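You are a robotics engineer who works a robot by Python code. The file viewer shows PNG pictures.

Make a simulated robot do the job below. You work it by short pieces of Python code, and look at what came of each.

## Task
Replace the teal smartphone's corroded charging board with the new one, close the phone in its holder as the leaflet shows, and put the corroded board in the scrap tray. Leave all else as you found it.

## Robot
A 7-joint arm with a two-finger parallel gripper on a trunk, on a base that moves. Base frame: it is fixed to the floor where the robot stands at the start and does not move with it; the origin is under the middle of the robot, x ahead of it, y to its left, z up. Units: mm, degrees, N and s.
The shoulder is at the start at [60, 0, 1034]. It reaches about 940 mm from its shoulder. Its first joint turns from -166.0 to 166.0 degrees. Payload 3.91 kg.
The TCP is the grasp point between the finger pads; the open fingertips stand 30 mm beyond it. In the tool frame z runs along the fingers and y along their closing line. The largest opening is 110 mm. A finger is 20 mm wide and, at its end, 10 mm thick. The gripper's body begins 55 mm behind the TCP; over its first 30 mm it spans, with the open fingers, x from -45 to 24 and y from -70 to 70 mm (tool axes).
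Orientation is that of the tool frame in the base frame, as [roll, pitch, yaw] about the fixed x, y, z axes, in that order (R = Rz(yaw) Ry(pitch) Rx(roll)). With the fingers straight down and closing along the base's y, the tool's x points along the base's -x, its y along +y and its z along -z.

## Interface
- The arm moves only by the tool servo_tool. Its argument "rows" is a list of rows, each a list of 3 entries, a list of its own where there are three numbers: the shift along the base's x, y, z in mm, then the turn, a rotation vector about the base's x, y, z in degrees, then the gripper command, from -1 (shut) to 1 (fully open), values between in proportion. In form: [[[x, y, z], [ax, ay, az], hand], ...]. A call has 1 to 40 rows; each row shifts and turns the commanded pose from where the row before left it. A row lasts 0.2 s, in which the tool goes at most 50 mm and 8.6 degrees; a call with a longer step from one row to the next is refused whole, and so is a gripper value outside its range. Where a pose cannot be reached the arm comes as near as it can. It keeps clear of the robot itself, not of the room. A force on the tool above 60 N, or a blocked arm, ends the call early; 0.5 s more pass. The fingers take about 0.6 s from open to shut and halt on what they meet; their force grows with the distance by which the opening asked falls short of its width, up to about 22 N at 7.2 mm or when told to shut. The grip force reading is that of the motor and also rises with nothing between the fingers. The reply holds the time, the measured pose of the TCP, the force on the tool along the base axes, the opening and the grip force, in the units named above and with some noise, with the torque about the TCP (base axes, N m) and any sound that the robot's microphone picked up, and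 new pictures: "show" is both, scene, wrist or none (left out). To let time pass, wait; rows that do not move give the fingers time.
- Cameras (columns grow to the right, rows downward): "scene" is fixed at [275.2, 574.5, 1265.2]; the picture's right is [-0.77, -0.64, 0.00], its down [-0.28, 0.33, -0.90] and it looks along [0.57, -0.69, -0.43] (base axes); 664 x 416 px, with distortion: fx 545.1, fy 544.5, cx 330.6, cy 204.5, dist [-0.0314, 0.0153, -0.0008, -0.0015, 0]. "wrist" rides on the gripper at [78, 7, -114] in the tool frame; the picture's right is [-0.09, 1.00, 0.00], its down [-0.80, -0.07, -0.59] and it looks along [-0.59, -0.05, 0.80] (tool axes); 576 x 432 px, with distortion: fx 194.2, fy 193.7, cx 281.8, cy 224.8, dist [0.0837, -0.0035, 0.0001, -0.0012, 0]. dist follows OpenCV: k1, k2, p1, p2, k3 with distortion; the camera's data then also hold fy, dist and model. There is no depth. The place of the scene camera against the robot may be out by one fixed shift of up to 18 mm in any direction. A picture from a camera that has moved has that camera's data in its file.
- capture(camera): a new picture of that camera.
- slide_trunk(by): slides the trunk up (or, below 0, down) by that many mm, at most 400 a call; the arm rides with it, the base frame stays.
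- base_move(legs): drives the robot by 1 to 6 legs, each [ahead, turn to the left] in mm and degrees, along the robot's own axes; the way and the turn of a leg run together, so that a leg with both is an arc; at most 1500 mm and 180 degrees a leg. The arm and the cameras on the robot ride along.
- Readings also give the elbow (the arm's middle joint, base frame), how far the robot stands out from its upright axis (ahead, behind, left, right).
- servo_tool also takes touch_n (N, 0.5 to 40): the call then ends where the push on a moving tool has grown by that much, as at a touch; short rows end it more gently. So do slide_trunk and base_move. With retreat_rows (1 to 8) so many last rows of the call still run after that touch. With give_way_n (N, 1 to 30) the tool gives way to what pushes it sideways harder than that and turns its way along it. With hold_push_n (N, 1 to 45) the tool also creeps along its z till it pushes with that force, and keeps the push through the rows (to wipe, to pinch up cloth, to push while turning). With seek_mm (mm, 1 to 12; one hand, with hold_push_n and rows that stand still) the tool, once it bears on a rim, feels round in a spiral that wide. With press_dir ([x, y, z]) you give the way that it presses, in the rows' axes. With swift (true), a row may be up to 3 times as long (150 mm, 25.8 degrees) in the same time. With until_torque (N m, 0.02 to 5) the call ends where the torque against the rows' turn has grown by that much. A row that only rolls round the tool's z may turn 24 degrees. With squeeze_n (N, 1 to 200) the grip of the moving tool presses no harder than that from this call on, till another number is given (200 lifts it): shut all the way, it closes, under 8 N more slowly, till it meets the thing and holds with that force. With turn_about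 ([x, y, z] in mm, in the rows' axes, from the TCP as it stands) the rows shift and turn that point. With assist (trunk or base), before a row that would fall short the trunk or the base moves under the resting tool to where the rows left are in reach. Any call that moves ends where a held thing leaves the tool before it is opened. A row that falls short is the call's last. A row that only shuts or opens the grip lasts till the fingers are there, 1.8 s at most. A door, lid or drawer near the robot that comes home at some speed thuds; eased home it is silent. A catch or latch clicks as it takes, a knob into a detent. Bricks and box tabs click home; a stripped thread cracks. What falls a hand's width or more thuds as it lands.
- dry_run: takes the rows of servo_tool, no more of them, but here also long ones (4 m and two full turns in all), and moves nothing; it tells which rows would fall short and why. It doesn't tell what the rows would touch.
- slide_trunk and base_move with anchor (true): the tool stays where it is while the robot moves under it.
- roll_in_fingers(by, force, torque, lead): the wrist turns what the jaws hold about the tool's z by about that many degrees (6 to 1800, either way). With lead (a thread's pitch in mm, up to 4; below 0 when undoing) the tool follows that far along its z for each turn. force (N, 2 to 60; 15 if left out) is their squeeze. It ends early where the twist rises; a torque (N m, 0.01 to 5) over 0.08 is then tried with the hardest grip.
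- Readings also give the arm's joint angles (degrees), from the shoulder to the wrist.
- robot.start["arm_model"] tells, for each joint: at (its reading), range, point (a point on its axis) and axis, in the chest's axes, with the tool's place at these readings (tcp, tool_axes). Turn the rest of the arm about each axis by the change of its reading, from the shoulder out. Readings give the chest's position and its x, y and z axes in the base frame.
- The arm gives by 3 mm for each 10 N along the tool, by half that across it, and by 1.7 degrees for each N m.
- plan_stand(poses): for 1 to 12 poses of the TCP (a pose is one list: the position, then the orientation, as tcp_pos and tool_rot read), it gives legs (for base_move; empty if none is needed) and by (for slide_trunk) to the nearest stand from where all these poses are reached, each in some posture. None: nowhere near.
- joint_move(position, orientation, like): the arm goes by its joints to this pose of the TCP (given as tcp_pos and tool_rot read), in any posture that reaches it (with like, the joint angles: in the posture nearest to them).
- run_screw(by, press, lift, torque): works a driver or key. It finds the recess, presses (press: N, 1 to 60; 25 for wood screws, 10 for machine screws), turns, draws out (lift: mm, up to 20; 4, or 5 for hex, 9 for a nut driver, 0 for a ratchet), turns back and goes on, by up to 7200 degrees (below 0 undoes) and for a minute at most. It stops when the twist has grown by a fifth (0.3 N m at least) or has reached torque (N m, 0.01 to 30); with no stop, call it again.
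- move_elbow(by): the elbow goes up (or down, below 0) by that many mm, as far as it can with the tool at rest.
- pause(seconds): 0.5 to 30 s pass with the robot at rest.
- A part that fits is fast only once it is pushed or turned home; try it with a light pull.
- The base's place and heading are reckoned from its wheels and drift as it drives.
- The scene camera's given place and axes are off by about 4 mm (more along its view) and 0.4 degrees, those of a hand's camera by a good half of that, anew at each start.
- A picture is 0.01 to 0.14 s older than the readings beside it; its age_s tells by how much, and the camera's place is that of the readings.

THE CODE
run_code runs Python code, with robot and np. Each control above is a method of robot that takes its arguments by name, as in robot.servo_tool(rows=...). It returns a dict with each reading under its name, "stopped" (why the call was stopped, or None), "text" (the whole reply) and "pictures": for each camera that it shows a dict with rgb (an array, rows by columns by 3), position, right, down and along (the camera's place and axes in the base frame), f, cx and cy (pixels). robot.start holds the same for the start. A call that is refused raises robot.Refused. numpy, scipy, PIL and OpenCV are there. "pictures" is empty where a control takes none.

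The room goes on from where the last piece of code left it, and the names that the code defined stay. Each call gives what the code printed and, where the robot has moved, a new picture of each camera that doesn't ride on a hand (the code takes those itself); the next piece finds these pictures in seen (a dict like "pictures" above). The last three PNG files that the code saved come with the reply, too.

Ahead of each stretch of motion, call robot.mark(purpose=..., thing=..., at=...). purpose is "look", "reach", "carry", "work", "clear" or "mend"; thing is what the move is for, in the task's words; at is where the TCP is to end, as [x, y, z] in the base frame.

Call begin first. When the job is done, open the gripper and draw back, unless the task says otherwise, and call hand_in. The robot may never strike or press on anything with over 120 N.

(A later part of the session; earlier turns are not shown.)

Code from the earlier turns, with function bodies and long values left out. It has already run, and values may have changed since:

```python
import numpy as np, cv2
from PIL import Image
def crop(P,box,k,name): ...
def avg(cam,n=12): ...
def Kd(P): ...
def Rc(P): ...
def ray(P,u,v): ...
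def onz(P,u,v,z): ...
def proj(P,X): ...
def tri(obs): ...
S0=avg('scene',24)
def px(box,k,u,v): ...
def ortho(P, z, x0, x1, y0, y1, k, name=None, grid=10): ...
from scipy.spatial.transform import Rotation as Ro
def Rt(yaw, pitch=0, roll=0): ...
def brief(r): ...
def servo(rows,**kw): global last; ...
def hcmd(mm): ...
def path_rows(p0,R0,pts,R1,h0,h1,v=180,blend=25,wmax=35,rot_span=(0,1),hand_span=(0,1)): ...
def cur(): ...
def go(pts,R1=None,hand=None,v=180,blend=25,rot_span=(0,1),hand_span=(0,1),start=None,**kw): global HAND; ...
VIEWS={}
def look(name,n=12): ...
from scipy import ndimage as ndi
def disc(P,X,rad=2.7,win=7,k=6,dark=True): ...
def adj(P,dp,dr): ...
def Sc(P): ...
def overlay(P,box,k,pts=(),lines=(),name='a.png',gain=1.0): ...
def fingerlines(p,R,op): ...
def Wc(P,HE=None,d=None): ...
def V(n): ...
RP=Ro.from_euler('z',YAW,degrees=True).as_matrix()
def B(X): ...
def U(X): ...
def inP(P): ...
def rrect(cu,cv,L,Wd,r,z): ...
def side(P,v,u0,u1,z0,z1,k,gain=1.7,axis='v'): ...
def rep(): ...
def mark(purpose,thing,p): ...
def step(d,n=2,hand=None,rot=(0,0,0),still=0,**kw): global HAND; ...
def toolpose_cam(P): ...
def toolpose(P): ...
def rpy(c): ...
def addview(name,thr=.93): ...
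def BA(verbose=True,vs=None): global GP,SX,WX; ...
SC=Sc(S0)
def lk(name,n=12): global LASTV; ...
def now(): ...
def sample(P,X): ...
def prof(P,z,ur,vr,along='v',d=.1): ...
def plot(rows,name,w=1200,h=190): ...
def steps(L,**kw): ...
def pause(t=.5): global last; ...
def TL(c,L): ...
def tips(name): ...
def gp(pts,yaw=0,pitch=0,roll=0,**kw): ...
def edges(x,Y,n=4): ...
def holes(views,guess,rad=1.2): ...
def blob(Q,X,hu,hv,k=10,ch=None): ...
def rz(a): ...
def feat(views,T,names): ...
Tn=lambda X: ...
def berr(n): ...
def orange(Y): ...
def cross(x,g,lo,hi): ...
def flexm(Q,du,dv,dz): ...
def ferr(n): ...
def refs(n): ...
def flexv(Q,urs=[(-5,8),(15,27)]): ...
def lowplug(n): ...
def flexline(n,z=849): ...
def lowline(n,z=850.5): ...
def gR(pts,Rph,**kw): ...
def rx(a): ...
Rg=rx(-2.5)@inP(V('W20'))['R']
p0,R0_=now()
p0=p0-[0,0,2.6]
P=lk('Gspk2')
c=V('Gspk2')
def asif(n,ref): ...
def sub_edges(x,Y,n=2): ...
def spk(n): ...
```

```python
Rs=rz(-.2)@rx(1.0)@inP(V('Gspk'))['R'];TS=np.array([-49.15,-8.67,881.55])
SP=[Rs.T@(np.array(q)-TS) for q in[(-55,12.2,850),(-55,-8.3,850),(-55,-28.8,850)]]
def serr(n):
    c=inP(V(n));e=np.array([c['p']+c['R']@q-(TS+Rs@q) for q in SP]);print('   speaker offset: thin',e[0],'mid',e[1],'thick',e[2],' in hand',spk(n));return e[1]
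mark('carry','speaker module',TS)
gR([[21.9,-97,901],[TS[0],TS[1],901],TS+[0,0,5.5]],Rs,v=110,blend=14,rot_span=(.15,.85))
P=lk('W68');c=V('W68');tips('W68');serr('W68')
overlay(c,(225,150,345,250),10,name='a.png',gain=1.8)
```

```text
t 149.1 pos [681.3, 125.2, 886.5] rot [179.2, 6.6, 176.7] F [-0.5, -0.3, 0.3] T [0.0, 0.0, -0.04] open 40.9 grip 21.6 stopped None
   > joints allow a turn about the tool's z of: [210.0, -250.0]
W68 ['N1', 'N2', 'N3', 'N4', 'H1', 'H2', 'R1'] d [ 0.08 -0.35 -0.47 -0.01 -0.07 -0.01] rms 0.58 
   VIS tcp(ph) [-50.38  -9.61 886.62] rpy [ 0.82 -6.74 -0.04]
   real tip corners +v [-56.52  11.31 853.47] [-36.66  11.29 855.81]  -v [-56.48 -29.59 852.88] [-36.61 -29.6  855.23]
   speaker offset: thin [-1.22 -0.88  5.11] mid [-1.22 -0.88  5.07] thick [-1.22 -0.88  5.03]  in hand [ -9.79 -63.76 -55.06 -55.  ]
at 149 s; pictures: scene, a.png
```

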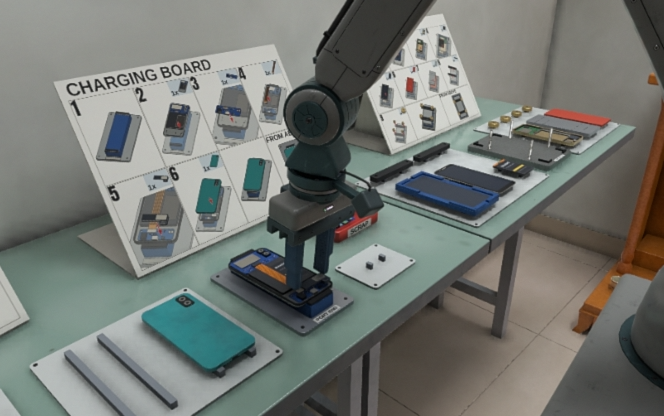

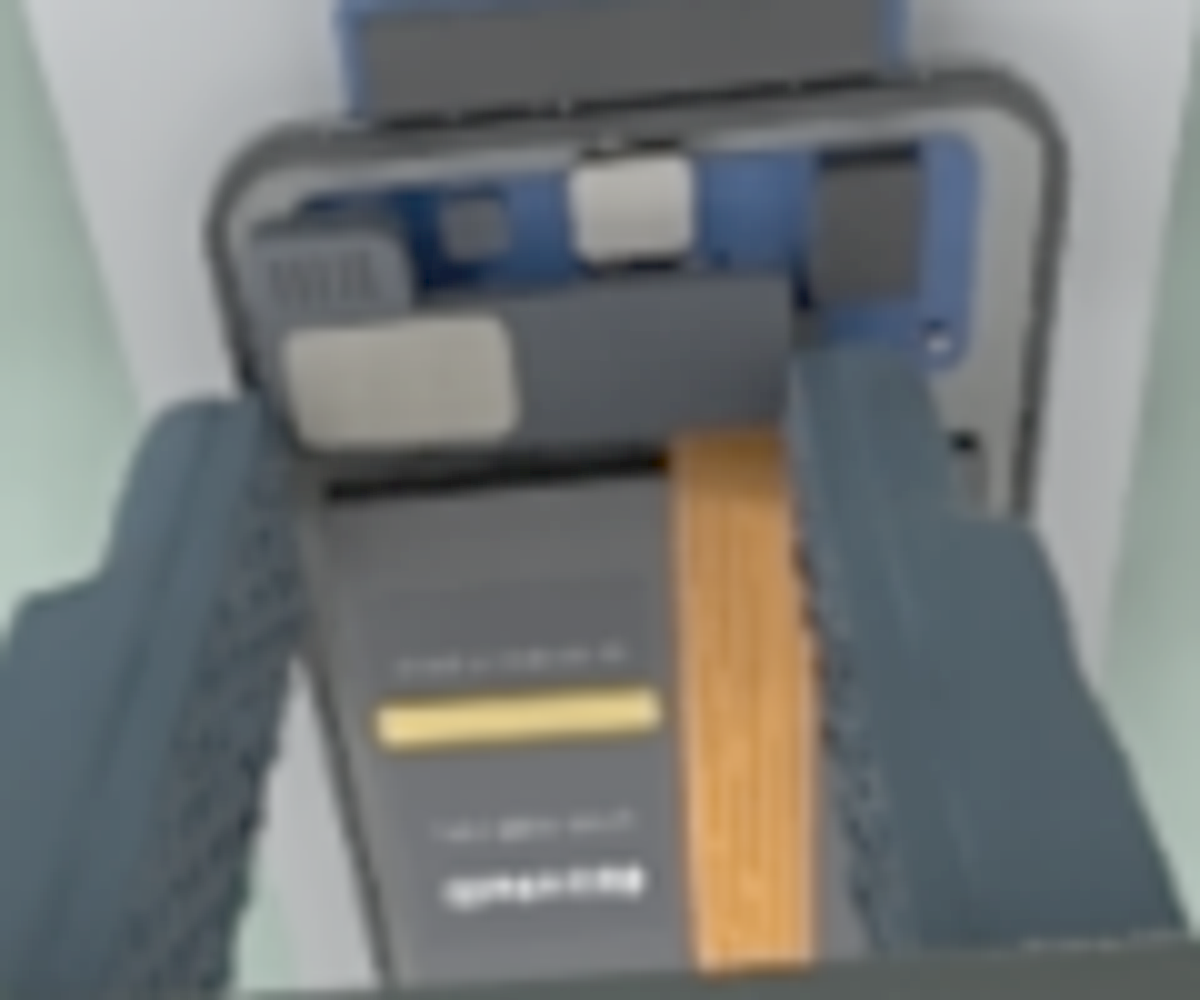

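```python
steps([([0.95,0.65,-2.4],3),([0,0,0],1)])
P=lk('W69');c=V('W69');tips('W69');e=serr('W69')
```

```text
t 149.9 pos [683.3, 126.6, 883.2] rot [179.2, 6.5, 176.7] F [-1.2, 0.0, 0.3] T [0.03, 0.0, -0.01] open 40.9 grip 21.6 stopped None
   > joints allow a turn about the tool's z of: [210.0, -250.0]
W69 ['N1', 'N2', 'N3', 'N4', 'H1', 'H2', 'R1'] d [-0.64 -0.4   0.41 -0.04 -0.05 -0.03] rms 0.67 
   VIS tcp(ph) [-48.79  -8.11 883.94] rpy [ 0.79 -6.71 -0.04]
   real tip corners +v [-54.95  12.79 850.78] [-35.08  12.78 853.11]  -v [-54.91 -28.11 850.22] [-35.05 -28.12 852.56]
   speaker offset: thin [0.35 0.6  2.42] mid [0.35 0.6  2.39] thick [0.35 0.6  2.37]  in hand [ -9.79 -63.72 -55.02 -54.99]
at 150 s; pictures: scene
```

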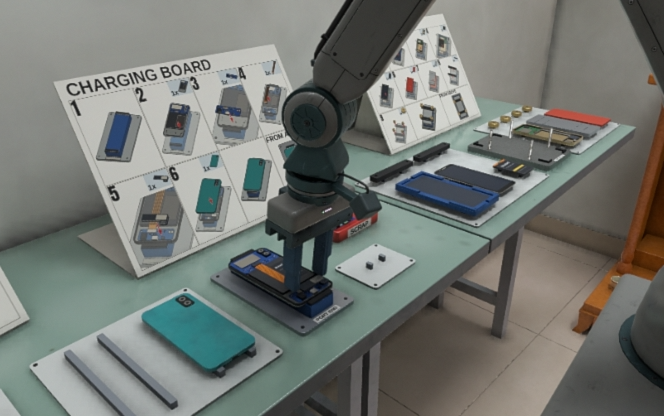

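```python
steps([([-0.05,-0.25,-0.6],1),([0,0,-3],6)],touch_n=1.5)
P=lk('W70');c=V('W70');tips('W70');e=serr('W70')
```

```text
t 151.7 pos [682.9, 126.5, 882.7] rot [179.3, 6.6, 176.7] F [-0.4, -0.4, 1.1] T [-0.04, -0.01, -0.02] open 40.9 grip 22.0 stopped stopped in row 6: the force on the tool changed by as much as was asked; the commanded pose now lies on the row's line, as far along as the tool got
   > joints allow a turn about the tool's z of: [210.0, -250.0]
   > stopped in row 6: the force on the tool changed by as much as was asked; the commanded pose now lies on the row's line, as far along as the tool got
W70 ['N1', 'N2', 'N3', 'N4', 'H1', 'H2', 'R1'] d [-0.09 -0.06 -0.14  0.01 -0.04  0.04] rms 0.56 
   VIS tcp(ph) [-48.93  -8.09 882.27] rpy [ 0.78 -6.72 -0.04]
   real tip corners +v [-55.08  12.8  849.1 ] [-35.22  12.78 851.44]  -v [-55.04 -28.1  848.55] [-35.18 -28.11 850.89]
   speaker offset: thin [0.22 0.61 0.74] mid [0.22 0.61 0.72] thick [0.22 0.61 0.7 ]  in hand [ -9.79 -63.15 -55.06 -55.  ]
at 152 s; pictures: scene
```

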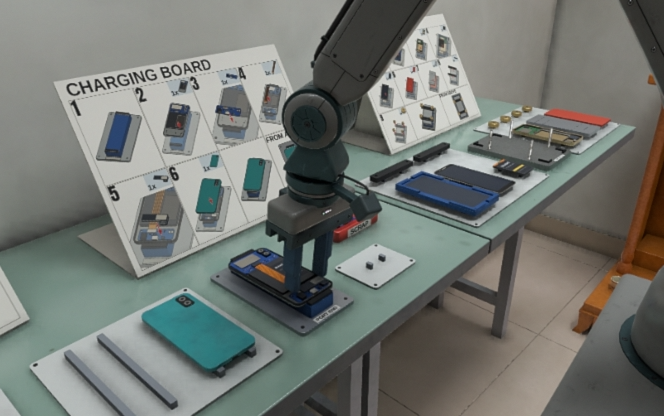

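```python
mark('work','speaker module',TS)
steps([([-0.15,-0.55,0],1),([0,0,0],2)])
P=lk('W71');e=serr('W71')
if np.hypot(*e[:2])<0.5:
    steps([([0,0,-3.8],6),([0,0,0],2)])
    P=lk('W72');c=V('W72');tips('W72');e=serr('W72')
    Image.fromarray(np.vstack([overlay(V(n),(235,155,340,210),10,name=None,gain=1.8) for n in('Gspk','W72')])).save('a.png')
```

```text
t 152.3 pos [682.5, 126.4, 882.0] rot [179.2, 6.7, 176.7] F [-0.2, 1.2, 0.9] T [0.0, 0.01, 0.01] open 40.9 grip 21.8 stopped None
   > mean force: [0.15, 0.59, 0.99]
   > joints allow a turn about the tool's z of: [210.0, -250.0]
W71 ['N1', 'N2', 'N3', 'N4', 'H1', 'H2', 'R1'] d [-0.06 -0.76  0.16 -0.01  0.    0.02] rms 0.6 
   VIS tcp(ph) [-49.07  -9.31 882.46] rpy [ 0.83 -6.74 -0.04]
   speaker offset: thin [ 0.09 -0.58  0.96] mid [ 0.09 -0.58  0.91] thick [ 0.09 -0.58  0.87]  in hand [ -9.79 -63.16 -55.06 -54.99]
at 152 s; pictures: scene
```

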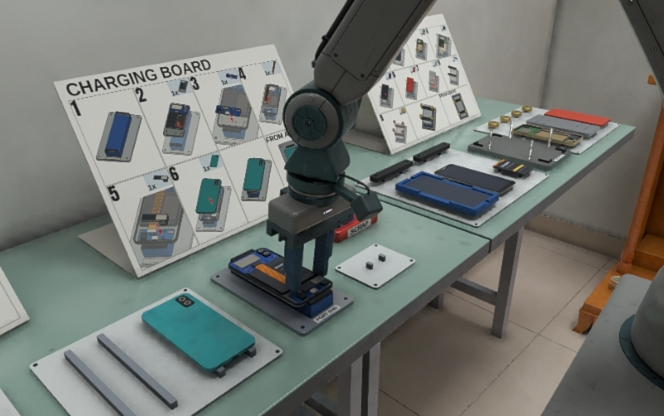

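```python
steps([([0,0.3,-0.5],1),([0,0,-3.4],5),([0,0,0],2)])
P=lk('W72');c=V('W72');tips('W72');e=serr('W72')
Image.fromarray(np.vstack([overlay(V(n),(235,155,340,210),10,name=None,gain=1.8) for n in('Gspk','W72')])).save('a.png')
```

```text
t 154.0 pos [683.6, 126.9, 880.1] rot [179.3, 6.9, 176.7] F [1.1, 1.1, 4.4] T [-0.1, 0.03, 0.0] open 40.9 grip 21.5 stopped None
   > mean force: [1.93, 1.73, 5.24]
   > joints allow a turn about the tool's z of: [210.0, -250.0]
   > heard: snap
W72 ['N1', 'N2', 'N3', 'N4', 'H1', 'H2', 'R1'] d [-0.89 -0.3   0.53 -0.03  0.01 -0.01] rms 0.63 
   VIS tcp(ph) [-49.26  -8.66 881.17] rpy [ 0.63 -6.87 -0.01]
   real tip corners +v [-55.33  12.15 847.93] [-35.47  12.14 850.32]  -v [-55.28 -28.75 847.49] [-35.43 -28.76 849.88]
   speaker offset: thin [-0.03 -0.04 -0.43] mid [-0.03 -0.04 -0.4 ] thick [-0.03 -0.04 -0.37]  in hand [ -9.79 -62.56 -54.99 -54.88]
at 154 s; pictures: scene, a.png
```

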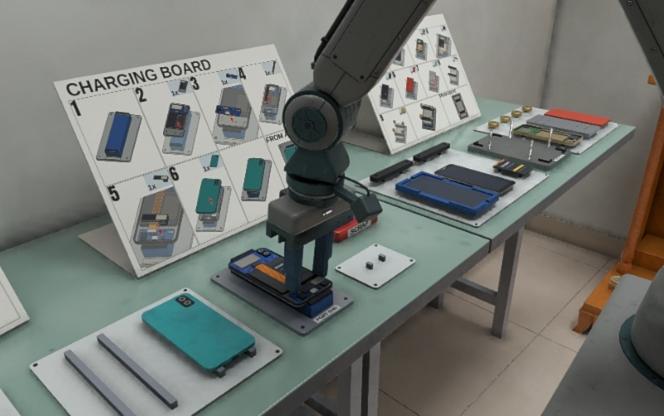

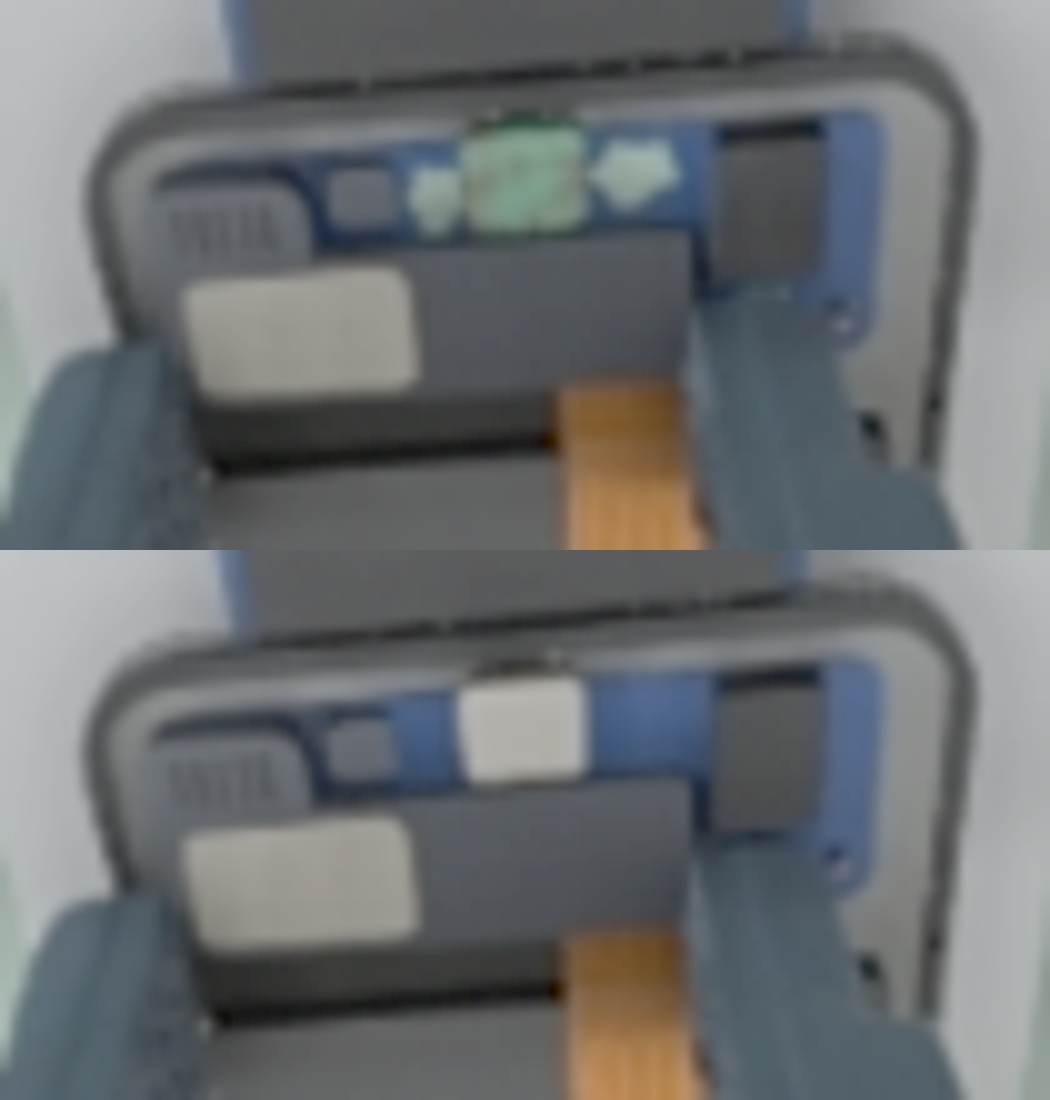

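```python
steps([([0,0,3.0],3),([0,0,0],3)])
P=lk('W73');e=serr('W73')
```

```text
t 155.3 pos [683.7, 126.9, 880.2] rot [179.3, 6.8, 176.7] F [-0.5, 0.5, -1.7] T [-0.11, -0.02, 0.03] open 40.9 grip 21.8 stopped None
   > mean force: [0.2, -0.04, -1.05]
   > joints allow a turn about the tool's z of: [210.0, -250.0]
W73 ['N1', 'N2', 'N3', 'N4', 'H1', 'H2', 'R1', 'R4'] d [-0.95 -0.33  0.47 -0.   -0.02 -0.02] rms 0.62 
   VIS tcp(ph) [-49.24  -8.7  881.2 ] rpy [ 0.67 -6.82 -0.02]
   speaker offset: thin [-0.03 -0.05 -0.37] mid [-0.03 -0.05 -0.36] thick [-0.03 -0.05 -0.34]  in hand [ -9.79 -62.58 -54.98 -54.89]
at 155 s; pictures: scene
```

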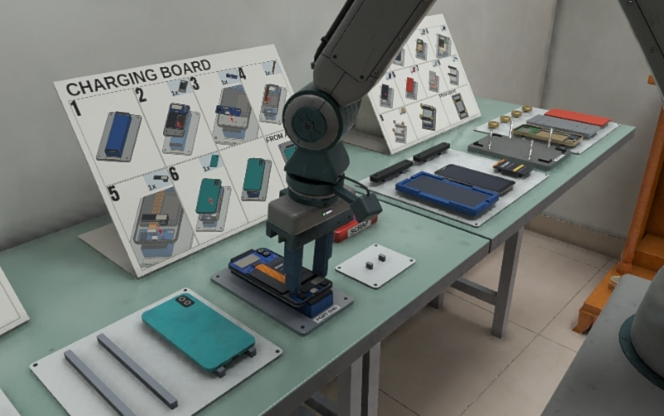

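```python
mark('clear','speaker module',[-49.2,-8.7,903])
HAND=hcmd(45);steps([([0,0,0],1)])
mark('reach','back cover',[-1,137.5,864])
gp([[-49.2,-8.7,904],[-1,137.5,904],[-1,137.5,872]],pitch=-.1,roll=-.1,yaw=0,v=130,blend=20,hand=hcmd(80),hand_span=(.2,1),rot_span=(.15,.85))
P=lk('W74');c=V('W74');tips('W74')
a=[(255*(ortho(inP(Q),849,-80,45,-40,40,7,None,10)/255.)**.7).astype(np.uint8) for Q in (V('W7'),V('W74'))];Image.fromarray(np.hstack(a)).save('a.png')
Image.fromarray(np.vstack([overlay(Sc(VIEWS[n]['S']),(225,243,340,312),9,name=None,gain=1.6) for n in('W7','W74')])).save('b.png')
for n in('W7','W74'):print(n,sub_edges(*prof(V(n),850.1,(-56,-51),(-13,-6)),1),sub_edges(*prof(Sc(VIEWS[n]['S']),850.1,(-57,-52),(-29,-5)),2),sub_edges(*prof(V(n),850.1,(-54,-50),(9,16)),2),flexm(V(n),0,0,0))
```

```text
t 156.0 pos [682.3, 125.8, 881.3] rot [179.3, 6.8, 176.7] F [0.5, 0.6, 0.2] T [-0.01, -0.03, 0.0] open 44.7 grip 0.0 stopped None
   > mean force: [0.13, 0.06, -1.06]
   > joints allow a turn about the tool's z of: [210.0, -250.0]
t 158.8 pos [738.2, 268.9, 869.4] rot [180.0, 0.1, 176.7] F [0.0, 0.4, 0.4] T [-0.02, 0.02, 0.02] open 79.8 grip 0.0 stopped None
   > joints allow a turn about the tool's z of: [180.0, -240.0]
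W74 ['H1', 'R1', 'R4'] d [ 0.3  -0.77  0.08  0.15 -0.06  0.03] rms 0.93 
   VIS tcp(ph) [ -1.18 136.76 870.54] rpy [ 0.26 -0.17 -0.05]
   real tip corners +v [-11.05 176.82 838.2 ] [  8.95 176.8  838.26]  -v [-11.12  97.02 837.84] [  8.88  97.   837.89]
W7 [-9.87] [-27.4   -9.94] [12.56 14.5 ] [  8.06   8.06   8.03 -47.76  33.98]
W74 [-10.03] [-27.44  -9.92] [12.52 14.38] [  8.06   7.87   7.7  -47.73  34.1 ]
at 159 s; pictures: scene, a.png, b.png
```

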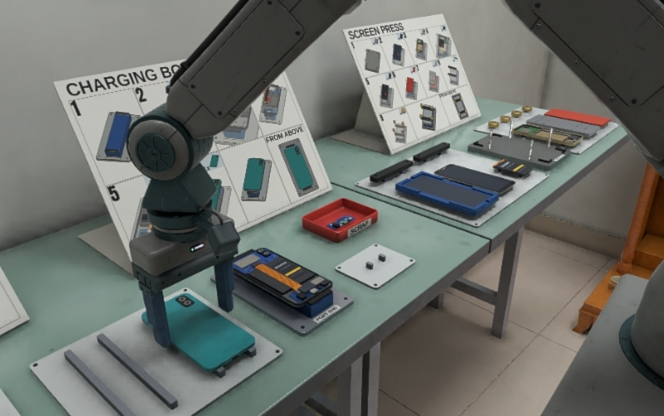

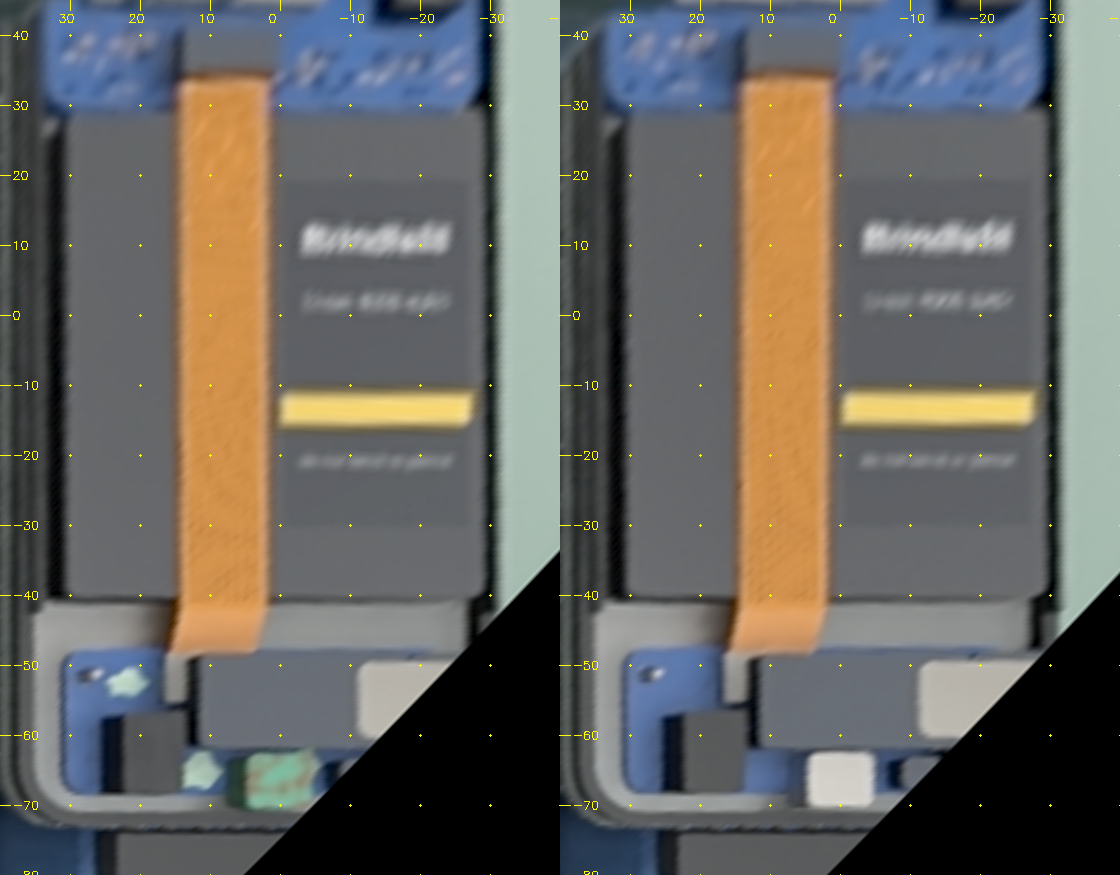

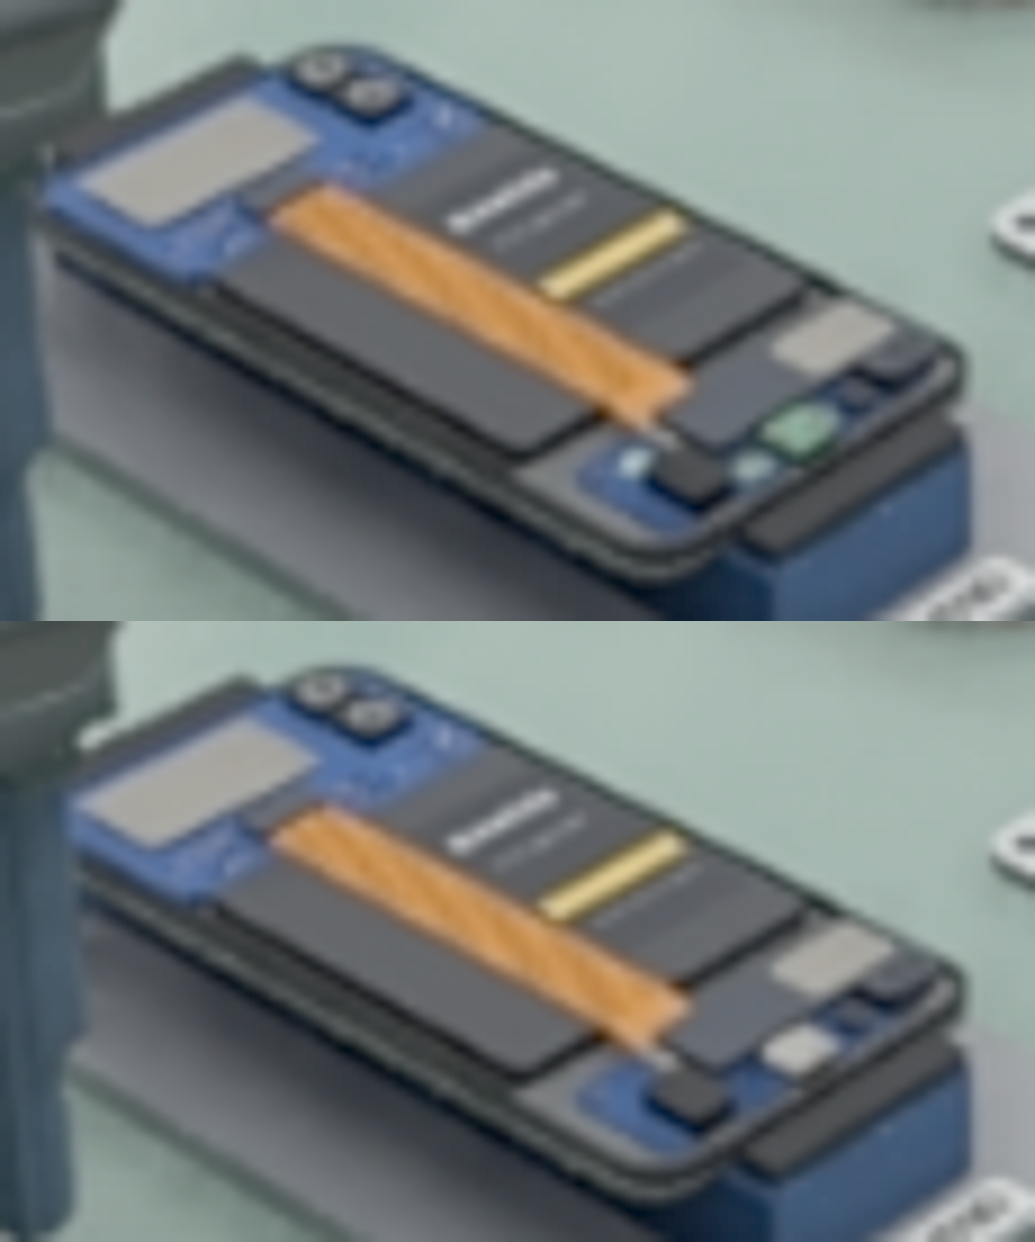

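```python
steps([([0.1,0.5,-7.3],4),([0,0,0],1)])
HAND=-1
steps([([0,0,0],1)],squeeze_n=7)
steps([([0,0,0],1)],squeeze_n=200)
P=lk('Gcover2');c=V('Gcover2');tips('Gcover2')
def teal(Y): return (Y[...,1]+Y[...,2])/2-Y[...,0]
def covm(Q,du,dv,dz):
    z=851.3+dz;out=[]
    for ur in[(-60,-45),(-35,-20),(18,30)]:
        e=[]
        for s in(-1,1):
            x,Y=prof(Q,z,(ur[0]+du,ur[1]+du),(dv+s*35.2-3.5,dv+s*35.2+3.5));e.append(sub_edges(x,Y[:,:1],1)[0]-dv)
        out.append(np.mean(e))
    x,Y=prof(Q,z,(du-76,du-69),(dv-12,dv+12),'u');g=teal(Y);out.append(cross(x,g,g[:8].mean(),g[-8:].mean())[0]-du)
    uv,cc,Y=disc(inP(Q),np.array([48.9+du,-21.1+dv,z+.6]),rad=2,win=2);return np.r_[out,Y[0]-du,Y[1]-dv]
for n,d in(('W5',(0,0,0)),('Gcover',(0,0,0)),('W8',(-1,137.4,-15.1)),('W74',(-1,137.4,-15.1)),('Gcover2',(-1,137.4,-15.1))):print(n,covm(V(n),*d))
crop(P,(170,50,400,270),4,'a.png')
```

```text
t 160.1 pos [737.0, 269.1, 863.6] rot [179.9, 0.1, 176.7] F [-0.7, -0.9, -0.7] T [0.03, -0.01, -0.02] open 79.8 grip 0.1 stopped None
   > joints allow a turn about the tool's z of: [180.0, -250.0]
t 161.3 pos [739.3, 270.0, 863.5] rot [180.0, 0.1, 176.7] F [0.4, -0.4, 0.7] T [0.02, 0.0, 0.02] open 70.8 grip 5.1 stopped None
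   > mean force: [-0.08, 0.11, 0.45]
   > joints allow a turn about the tool's z of: [180.0, -250.0]
t 162.1 pos [739.0, 270.0, 863.6] rot [180.0, 0.1, 176.7] F [-0.2, -0.4, -0.1] T [0.01, 0.03, 0.0] open 70.5 grip 21.8 stopped None
   > mean force: [0.04, 0.04, -0.04]
   > joints allow a turn about the tool's z of: [180.0, -250.0]
Gcover2 ['H1', 'R1', 'R4'] d [-0.34 -0.79 -0.17  0.11 -0.05 -0.01] rms 0.71 
   VIS tcp(ph) [ -1.04 137.56 863.52] rpy [ 0.18 -0.17 -0.03]
   real tip corners +v [-10.93 172.91 831.1 ] [  9.07 172.9  831.16]  -v [-10.97 102.41 830.88] [  9.03 102.4  830.94]
W5 [  0.02  -0.02  -0.01 -73.54  49.52 -21.2 ]
Gcover [ -0.    -0.04  -0.04 -73.54  49.62 -21.23]
W8 [ -0.34   0.21  -0.12 -73.35  49.7  -21.24]
W74 [  0.28   0.16  -0.05 -73.43  48.92 -21.22]
Gcover2 [  0.54   0.41   0.13 -73.63  48.92 -21.02]
at 162 s; pictures: scene, a.png
```

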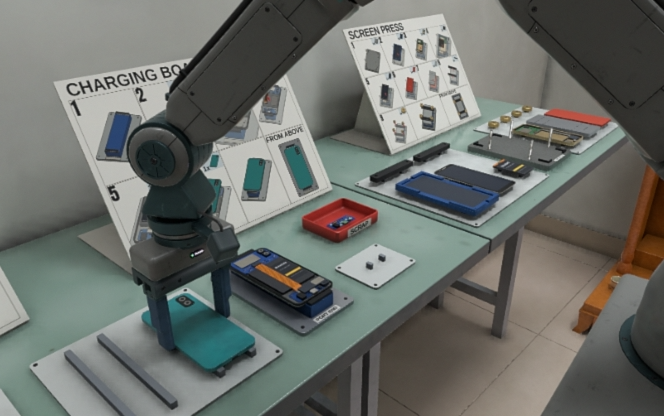

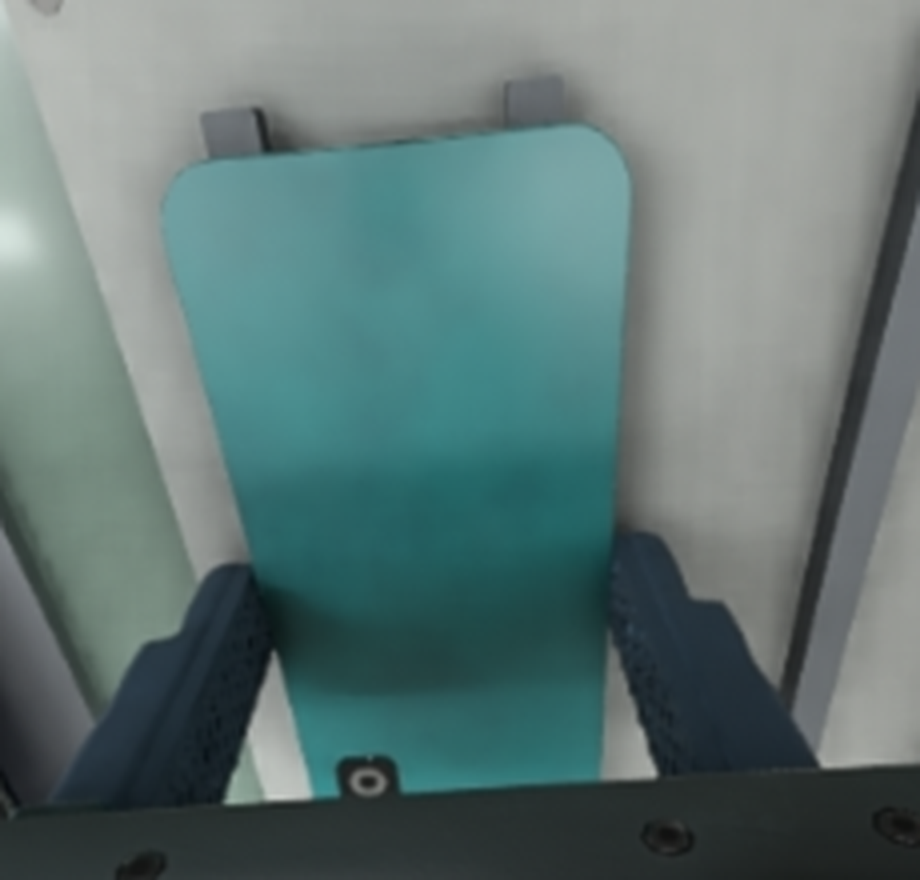

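```python
TC=np.array([0.05,-0.1,879.0])
mark('carry','back cover',TC)
gp([[-1,137.6,903],[0,0,903],TC+[0,0,8]],pitch=-.2,roll=.18,yaw=.1,v=110,blend=14)
C0=covm(V('Gcover'),0,0,0)
def cerr(n):
    c=V(n);dz=U(c['p'])[2]-TC[2];e=covm(c,0,0,dz)-C0;print('   dz %.2f cover err: v at u=-52,-27,24; u end; lens u,v'%dz,e);return e
P=lk('W75');e=cerr('W75')
crop(P,(170,50,400,270),4,'a.png');overlay(P['S'],(210,210,355,335),8,name='b.png',gain=1.6)
```

```text
t 165.2 pos [731.4, 129.9, 888.0] rot [180.0, 0.1, 176.7] F [0.7, -0.2, -0.4] T [0.0, 0.03, -0.02] open 70.5 grip 21.2 stopped None
   > joints allow a turn about the tool's z of: [200.0, -240.0]
W75 ['N1', 'N3', 'N4', 'H1', 'H2', 'R1', 'R4'] d [-0.02  0.73  0.2   0.09  0.01 -0.04] rms 0.58 
   VIS tcp(ph) [  0.12  -0.64 887.67] rpy [ 0.14 -0.13 -0.08]
   dz 8.67 cover err: v at u=-52,-27,24; u end; lens u,v [-0.56 -0.61 -0.68 -0.14 -0.26 -0.71]
at 165 s; pictures: scene, a.png, b.png
```

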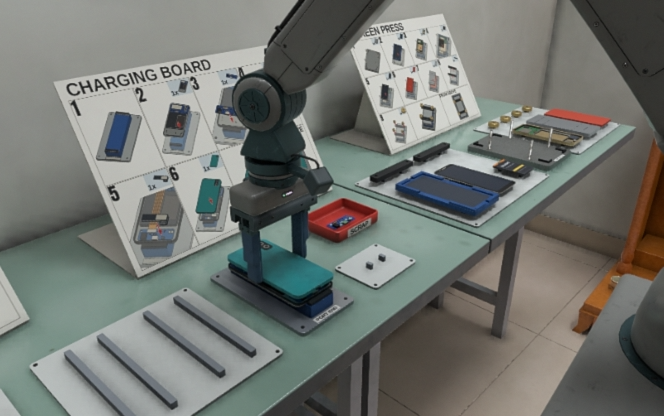

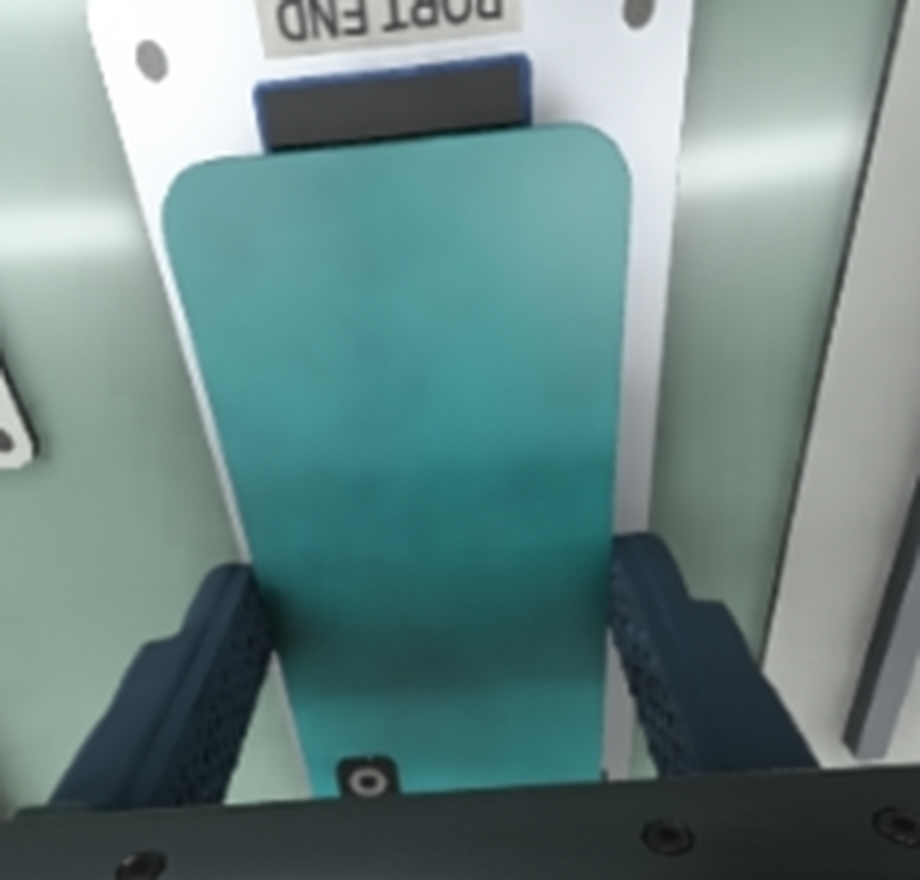

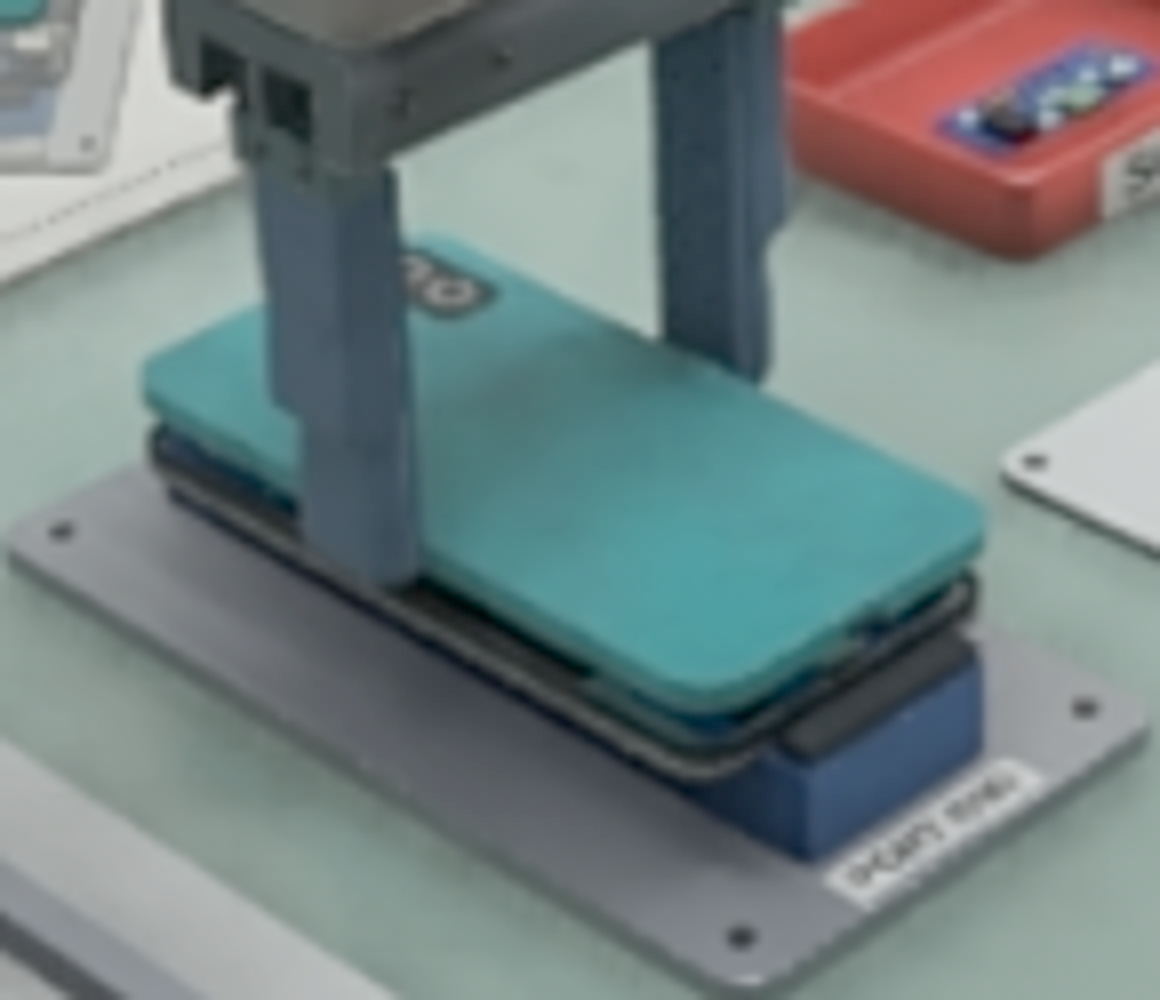

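```python
steps([([0.1,0.4,-5],3),([0,0,-4.8],8)],touch_n=1.5)
P=lk('W76');e=cerr('W76')
overlay(P['S'],(210,210,355,335),8,name='b.png',gain=1.6)
```

```text
t 167.6 pos [733.5, 131.7, 880.3] rot [180.0, 0.1, 176.7] F [0.1, -0.5, 1.0] T [-0.03, -0.03, 0.02] open 70.5 grip 21.5 stopped stopped in row 9: the force on the tool changed by as much as was asked; the commanded pose now lies on the row's line, as far along as the tool got
   > joints allow a turn about the tool's z of: [200.0, -240.0]
   > stopped in row 9: the force on the tool changed by as much as was asked; the commanded pose now lies on the row's line, as far along as the tool got
W76 ['N1', 'N3', 'N4', 'H1', 'H2', 'R1'] d [ 0.02 -0.09 -0.08  0.05  0.02 -0.07] rms 0.57 
   VIS tcp(ph) [  0.59   0.03 880.2 ] rpy [ 0.13 -0.13 -0.09]
   dz 1.20 cover err: v at u=-52,-27,24; u end; lens u,v [ 0.12  0.08 -0.02  0.31  0.22 -0.06]
at 168 s; pictures: scene, b.png
```

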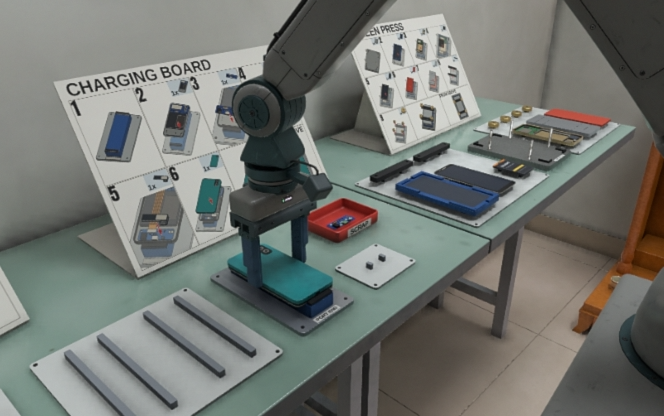

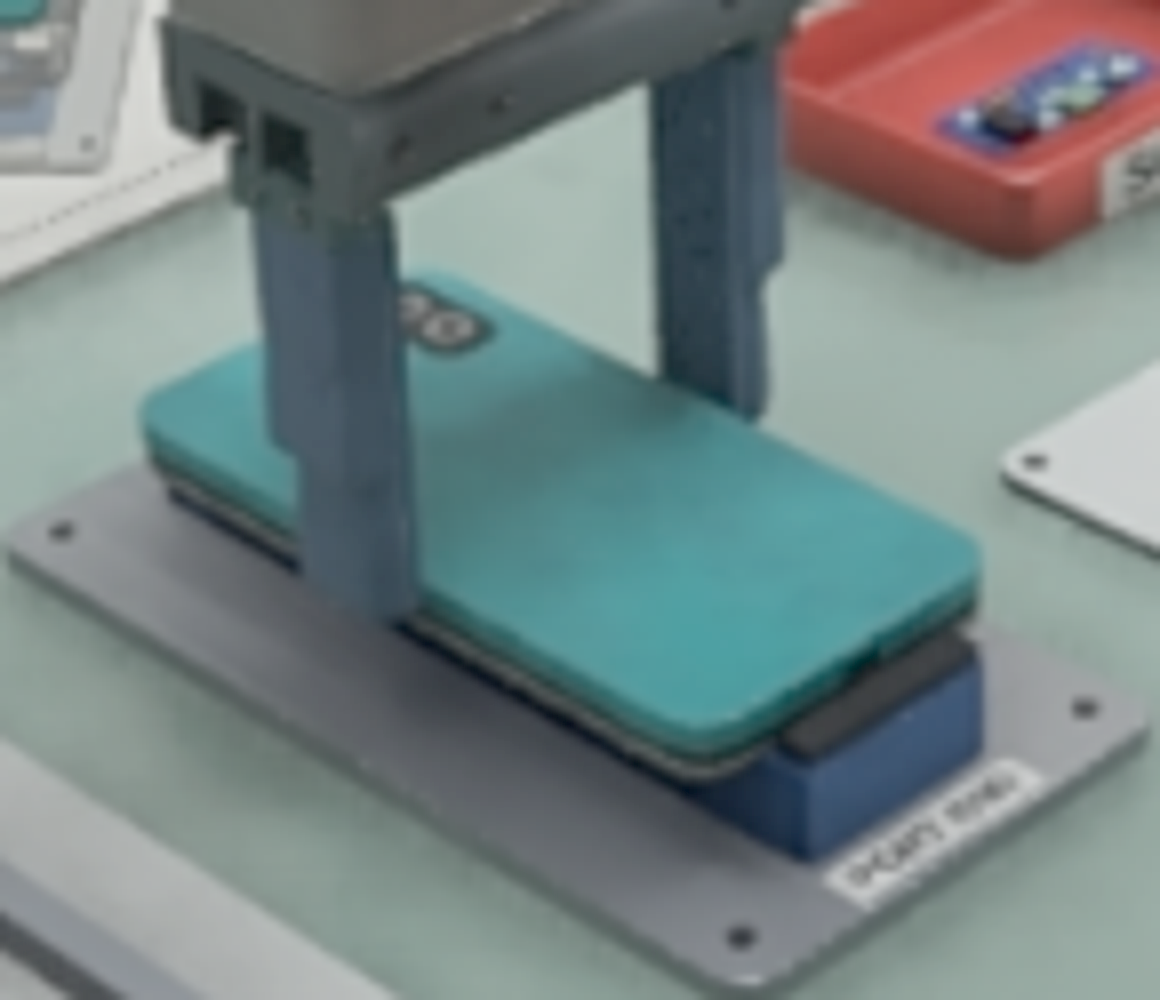

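```python
mark('work','back cover',TC)
steps([([-0.1,0,-6],8),([0,0,0],2)])
P=lk('W77');e=cerr('W77')
Image.fromarray(np.vstack([overlay(Sc(VIEWS[n]['S']),(222,240,340,315),9,name=None,gain=1.6) for n in('Gcover','W77')])).save('b.png')
```

```text
t 169.6 pos [732.9, 133.4, 879.8] rot [180.0, 0.1, 176.7] F [-3.8, -1.7, 13.9] T [-0.04, 0.13, 0.02] open 70.5 grip 21.1 stopped None
   > mean force: [-3.36, -1.69, 13.28]
   > joints allow a turn about the tool's z of: [200.0, -240.0]
   > heard: snap
W77 ['N1', 'N3', 'N4', 'H1', 'H2', 'R1'] d [-0.66 -0.97 -0.27  0.02  0.02 -0.07] rms 0.62 
   VIS tcp(ph) [  0.31   0.09 878.95] rpy [ 0.09 -0.05 -0.09]
   dz -0.05 cover err: v at u=-52,-27,24; u end; lens u,v [ 0.13  0.1  -0.    0.02 -0.15 -0.02]
at 170 s; pictures: scene, b.png
```

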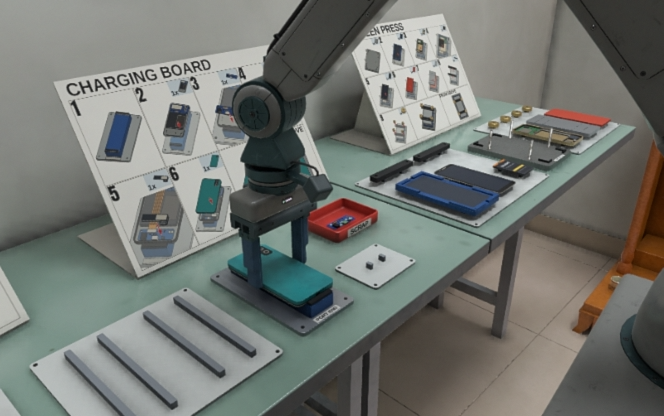

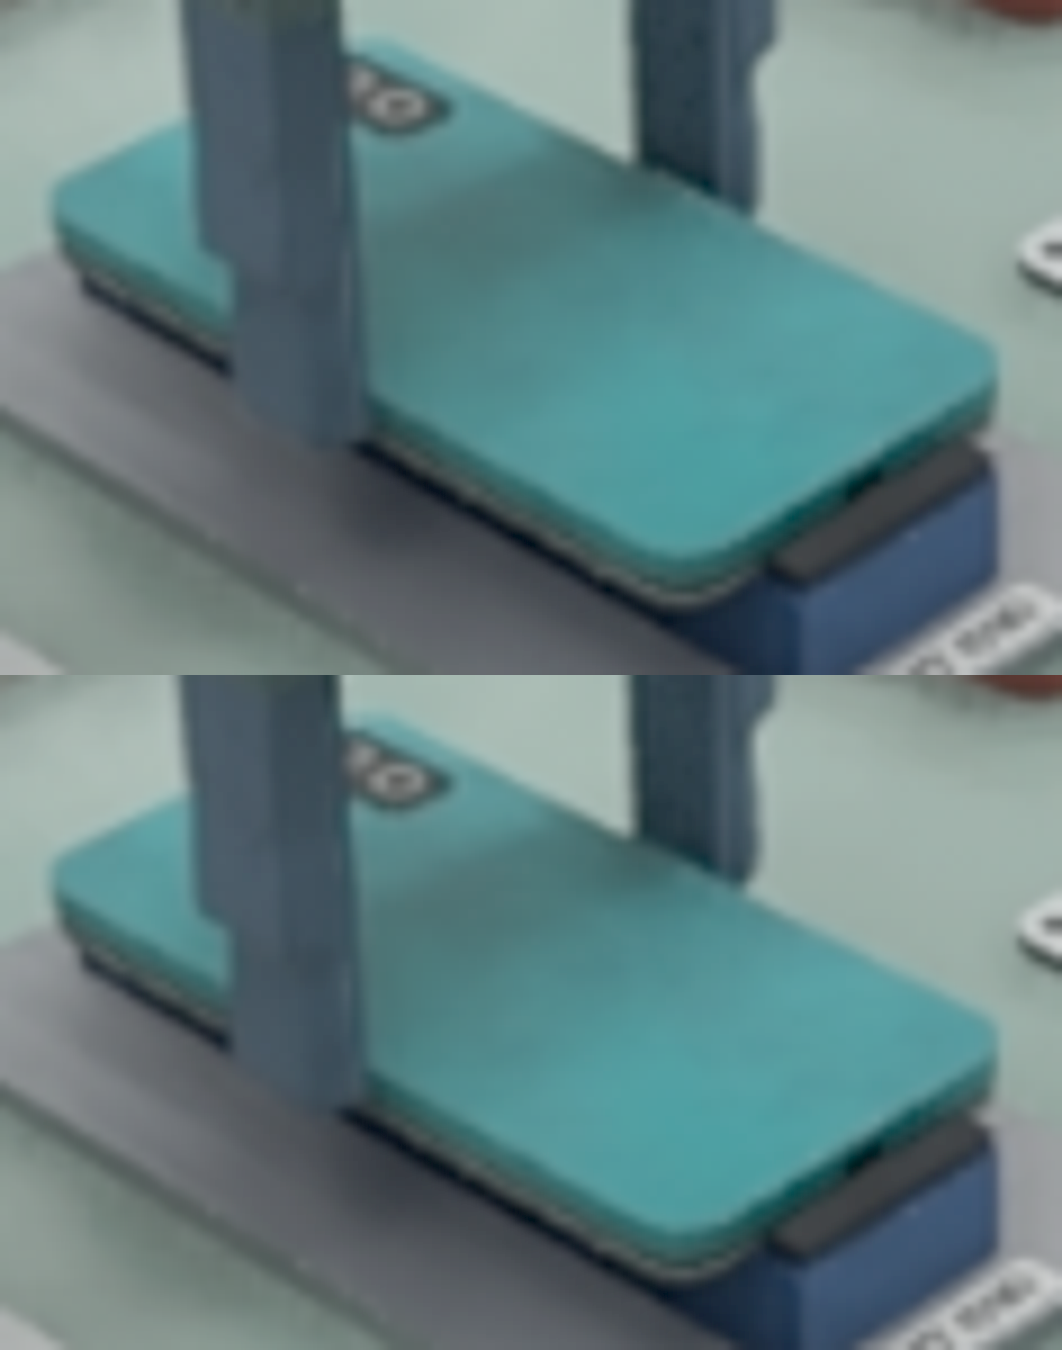

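```python
steps([([0,0,5.5],4),([0,0,0],3)])
P=lk('W78');e=cerr('W78')
```

```text
t 171.2 pos [732.9, 133.4, 879.8] rot [179.9, 0.0, 176.6] F [-0.2, -0.3, -0.5] T [0.02, -0.01, -0.22] open 70.5 grip 21.2 stopped None
   > mean force: [-0.43, -0.43, -0.08]
   > joints allow a turn about the tool's z of: [200.0, -240.0]
W78 ['N1', 'N3', 'N4', 'H1', 'H2', 'R1'] d [-0.66 -1.01 -0.23 -0.03 -0.01  0.01] rms 0.62 
   VIS tcp(ph) [  0.31   0.06 878.99] rpy [ 0.1  -0.04 -0.03]
   dz -0.01 cover err: v at u=-52,-27,24; u end; lens u,v [ 0.07  0.06  0.02  0.02 -0.14  0.03]
at 171 s; pictures: scene
```

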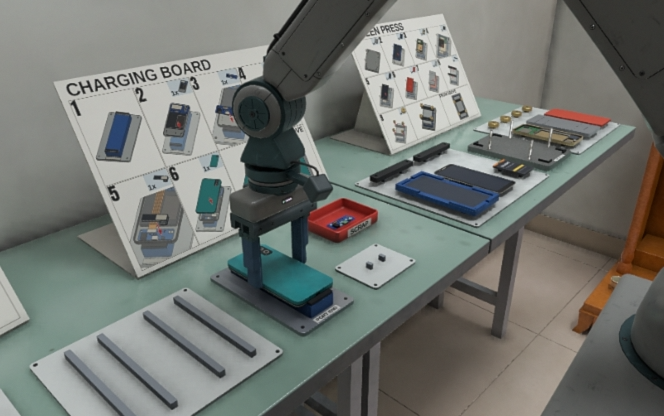

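```python
r1=steps([([0,0,0.8],1),([0,0,0],3)])
P=lk('W79');e=cerr('W79')
if 'pop' not in r1['text'] and U(V('W79')['p'])[2]<879.3:
    mark('clear','back cover',[-50,0,985])
    HAND=hcmd(92);steps([([0,0,0],1)])
    gp([[0,0,925],[-50,0,985]],v=130,blend=20,hand=1.0)
    P=lk('W80',20);c=V('W80')
    print('wrist',covm(c,0,0,0)-covm(V('W3'),0,0,0))
    S1=Sc(P['S'])
    for Q in(SC,S1): print([disc(inP(Q),np.array([u,-21.1,852.]),rad=2,win=2)[2] for u in(49,61)],sub_edges(*prof(Q,851.3,(-60,-40),(-40,-30)),1),sub_edges(*prof(Q,851.3,(10,35),(-40,-30)),1),sub_edges(*prof(Q,851.3,(68,78),(-10,20),'u'),1))
    crop(P,(0,0,576,432),2,'a.png')
    Image.fromarray(np.vstack([overlay(Q,(200,190,420,340),4,name=None,gain=1.3) for Q in(SC,S1)])).save('b.png')
    d=np.abs(S1['rgb'].astype(int)-S0['rgb']).max(2);crop(np.clip(d*4,0,255).astype(np.uint8),(0,0,664,416),1.6,'c.png')
```

```text
t 172.0 pos [732.9, 133.4, 879.8] rot [179.9, 0.0, 176.6] F [-2.3, 0.8, -2.3] T [0.01, 0.0, -0.25] open 70.5 grip 21.8 stopped None
   > mean force: [-1.31, 1.22, -2.39]
   > joints allow a turn about the tool's z of: [200.0, -240.0]
W79 ['N1', 'N3', 'N4', 'H1', 'H2', 'R1'] d [-0.68 -1.04 -0.23 -0.02  0.    0.01] rms 0.63 
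   VIS tcp(ph) [  0.33   0.04 878.98] rpy [ 0.11 -0.01 -0.02]
   dz -0.02 cover err: v at u=-52,-27,24; u end; lens u,v [ 0.05  0.04  0.02  0.01 -0.16  0.03]
t 172.8 pos [733.1, 131.8, 879.8] rot [179.9, 0.0, 176.9] F [0.9, -0.1, 0.2] T [0.03, -0.03, 0.02] open 91.6 grip 0.0 stopped None
   > mean force: [-0.73, 0.61, -0.68]
   > joints allow a turn about the tool's z of: [200.0, -240.0]
t 174.7 pos [680.8, 136.7, 983.3] rot [179.9, 0.0, 176.9] F [-1.4, -0.6, -0.1] T [0.02, 0.0, 0.01] open 109.4 grip 0.1 stopped None
   > joints allow a turn about the tool's z of: [210.0, -250.0]
W80 ['N1', 'N2', 'N3', 'N4', 'H1', 'H2', 'R1', 'R3', 'R4', 'H3'] d [ 0.55 -0.81 -0.12 -0.04 -0.09  0.04] rms 1.0 
   VIS tcp(ph) [-50.68   1.43 984.02] rpy [ 0.13 -0.22  0.27]
wrist [ 0.04  0.   -0.08 -0.17  0.18  0.16]
[array([ 49.73, -21.59, 852.  ]), array([ 63.08, -22.78, 852.  ])] [-35.26] [-34.91] [73.23]
[array([ 49.78, -21.62, 852.  ]), array([ 63.08, -22.84, 852.  ])] [-35.12] [-34.69] [73.22]
at 175 s; pictures: scene, a.png, b.png, c.png
```

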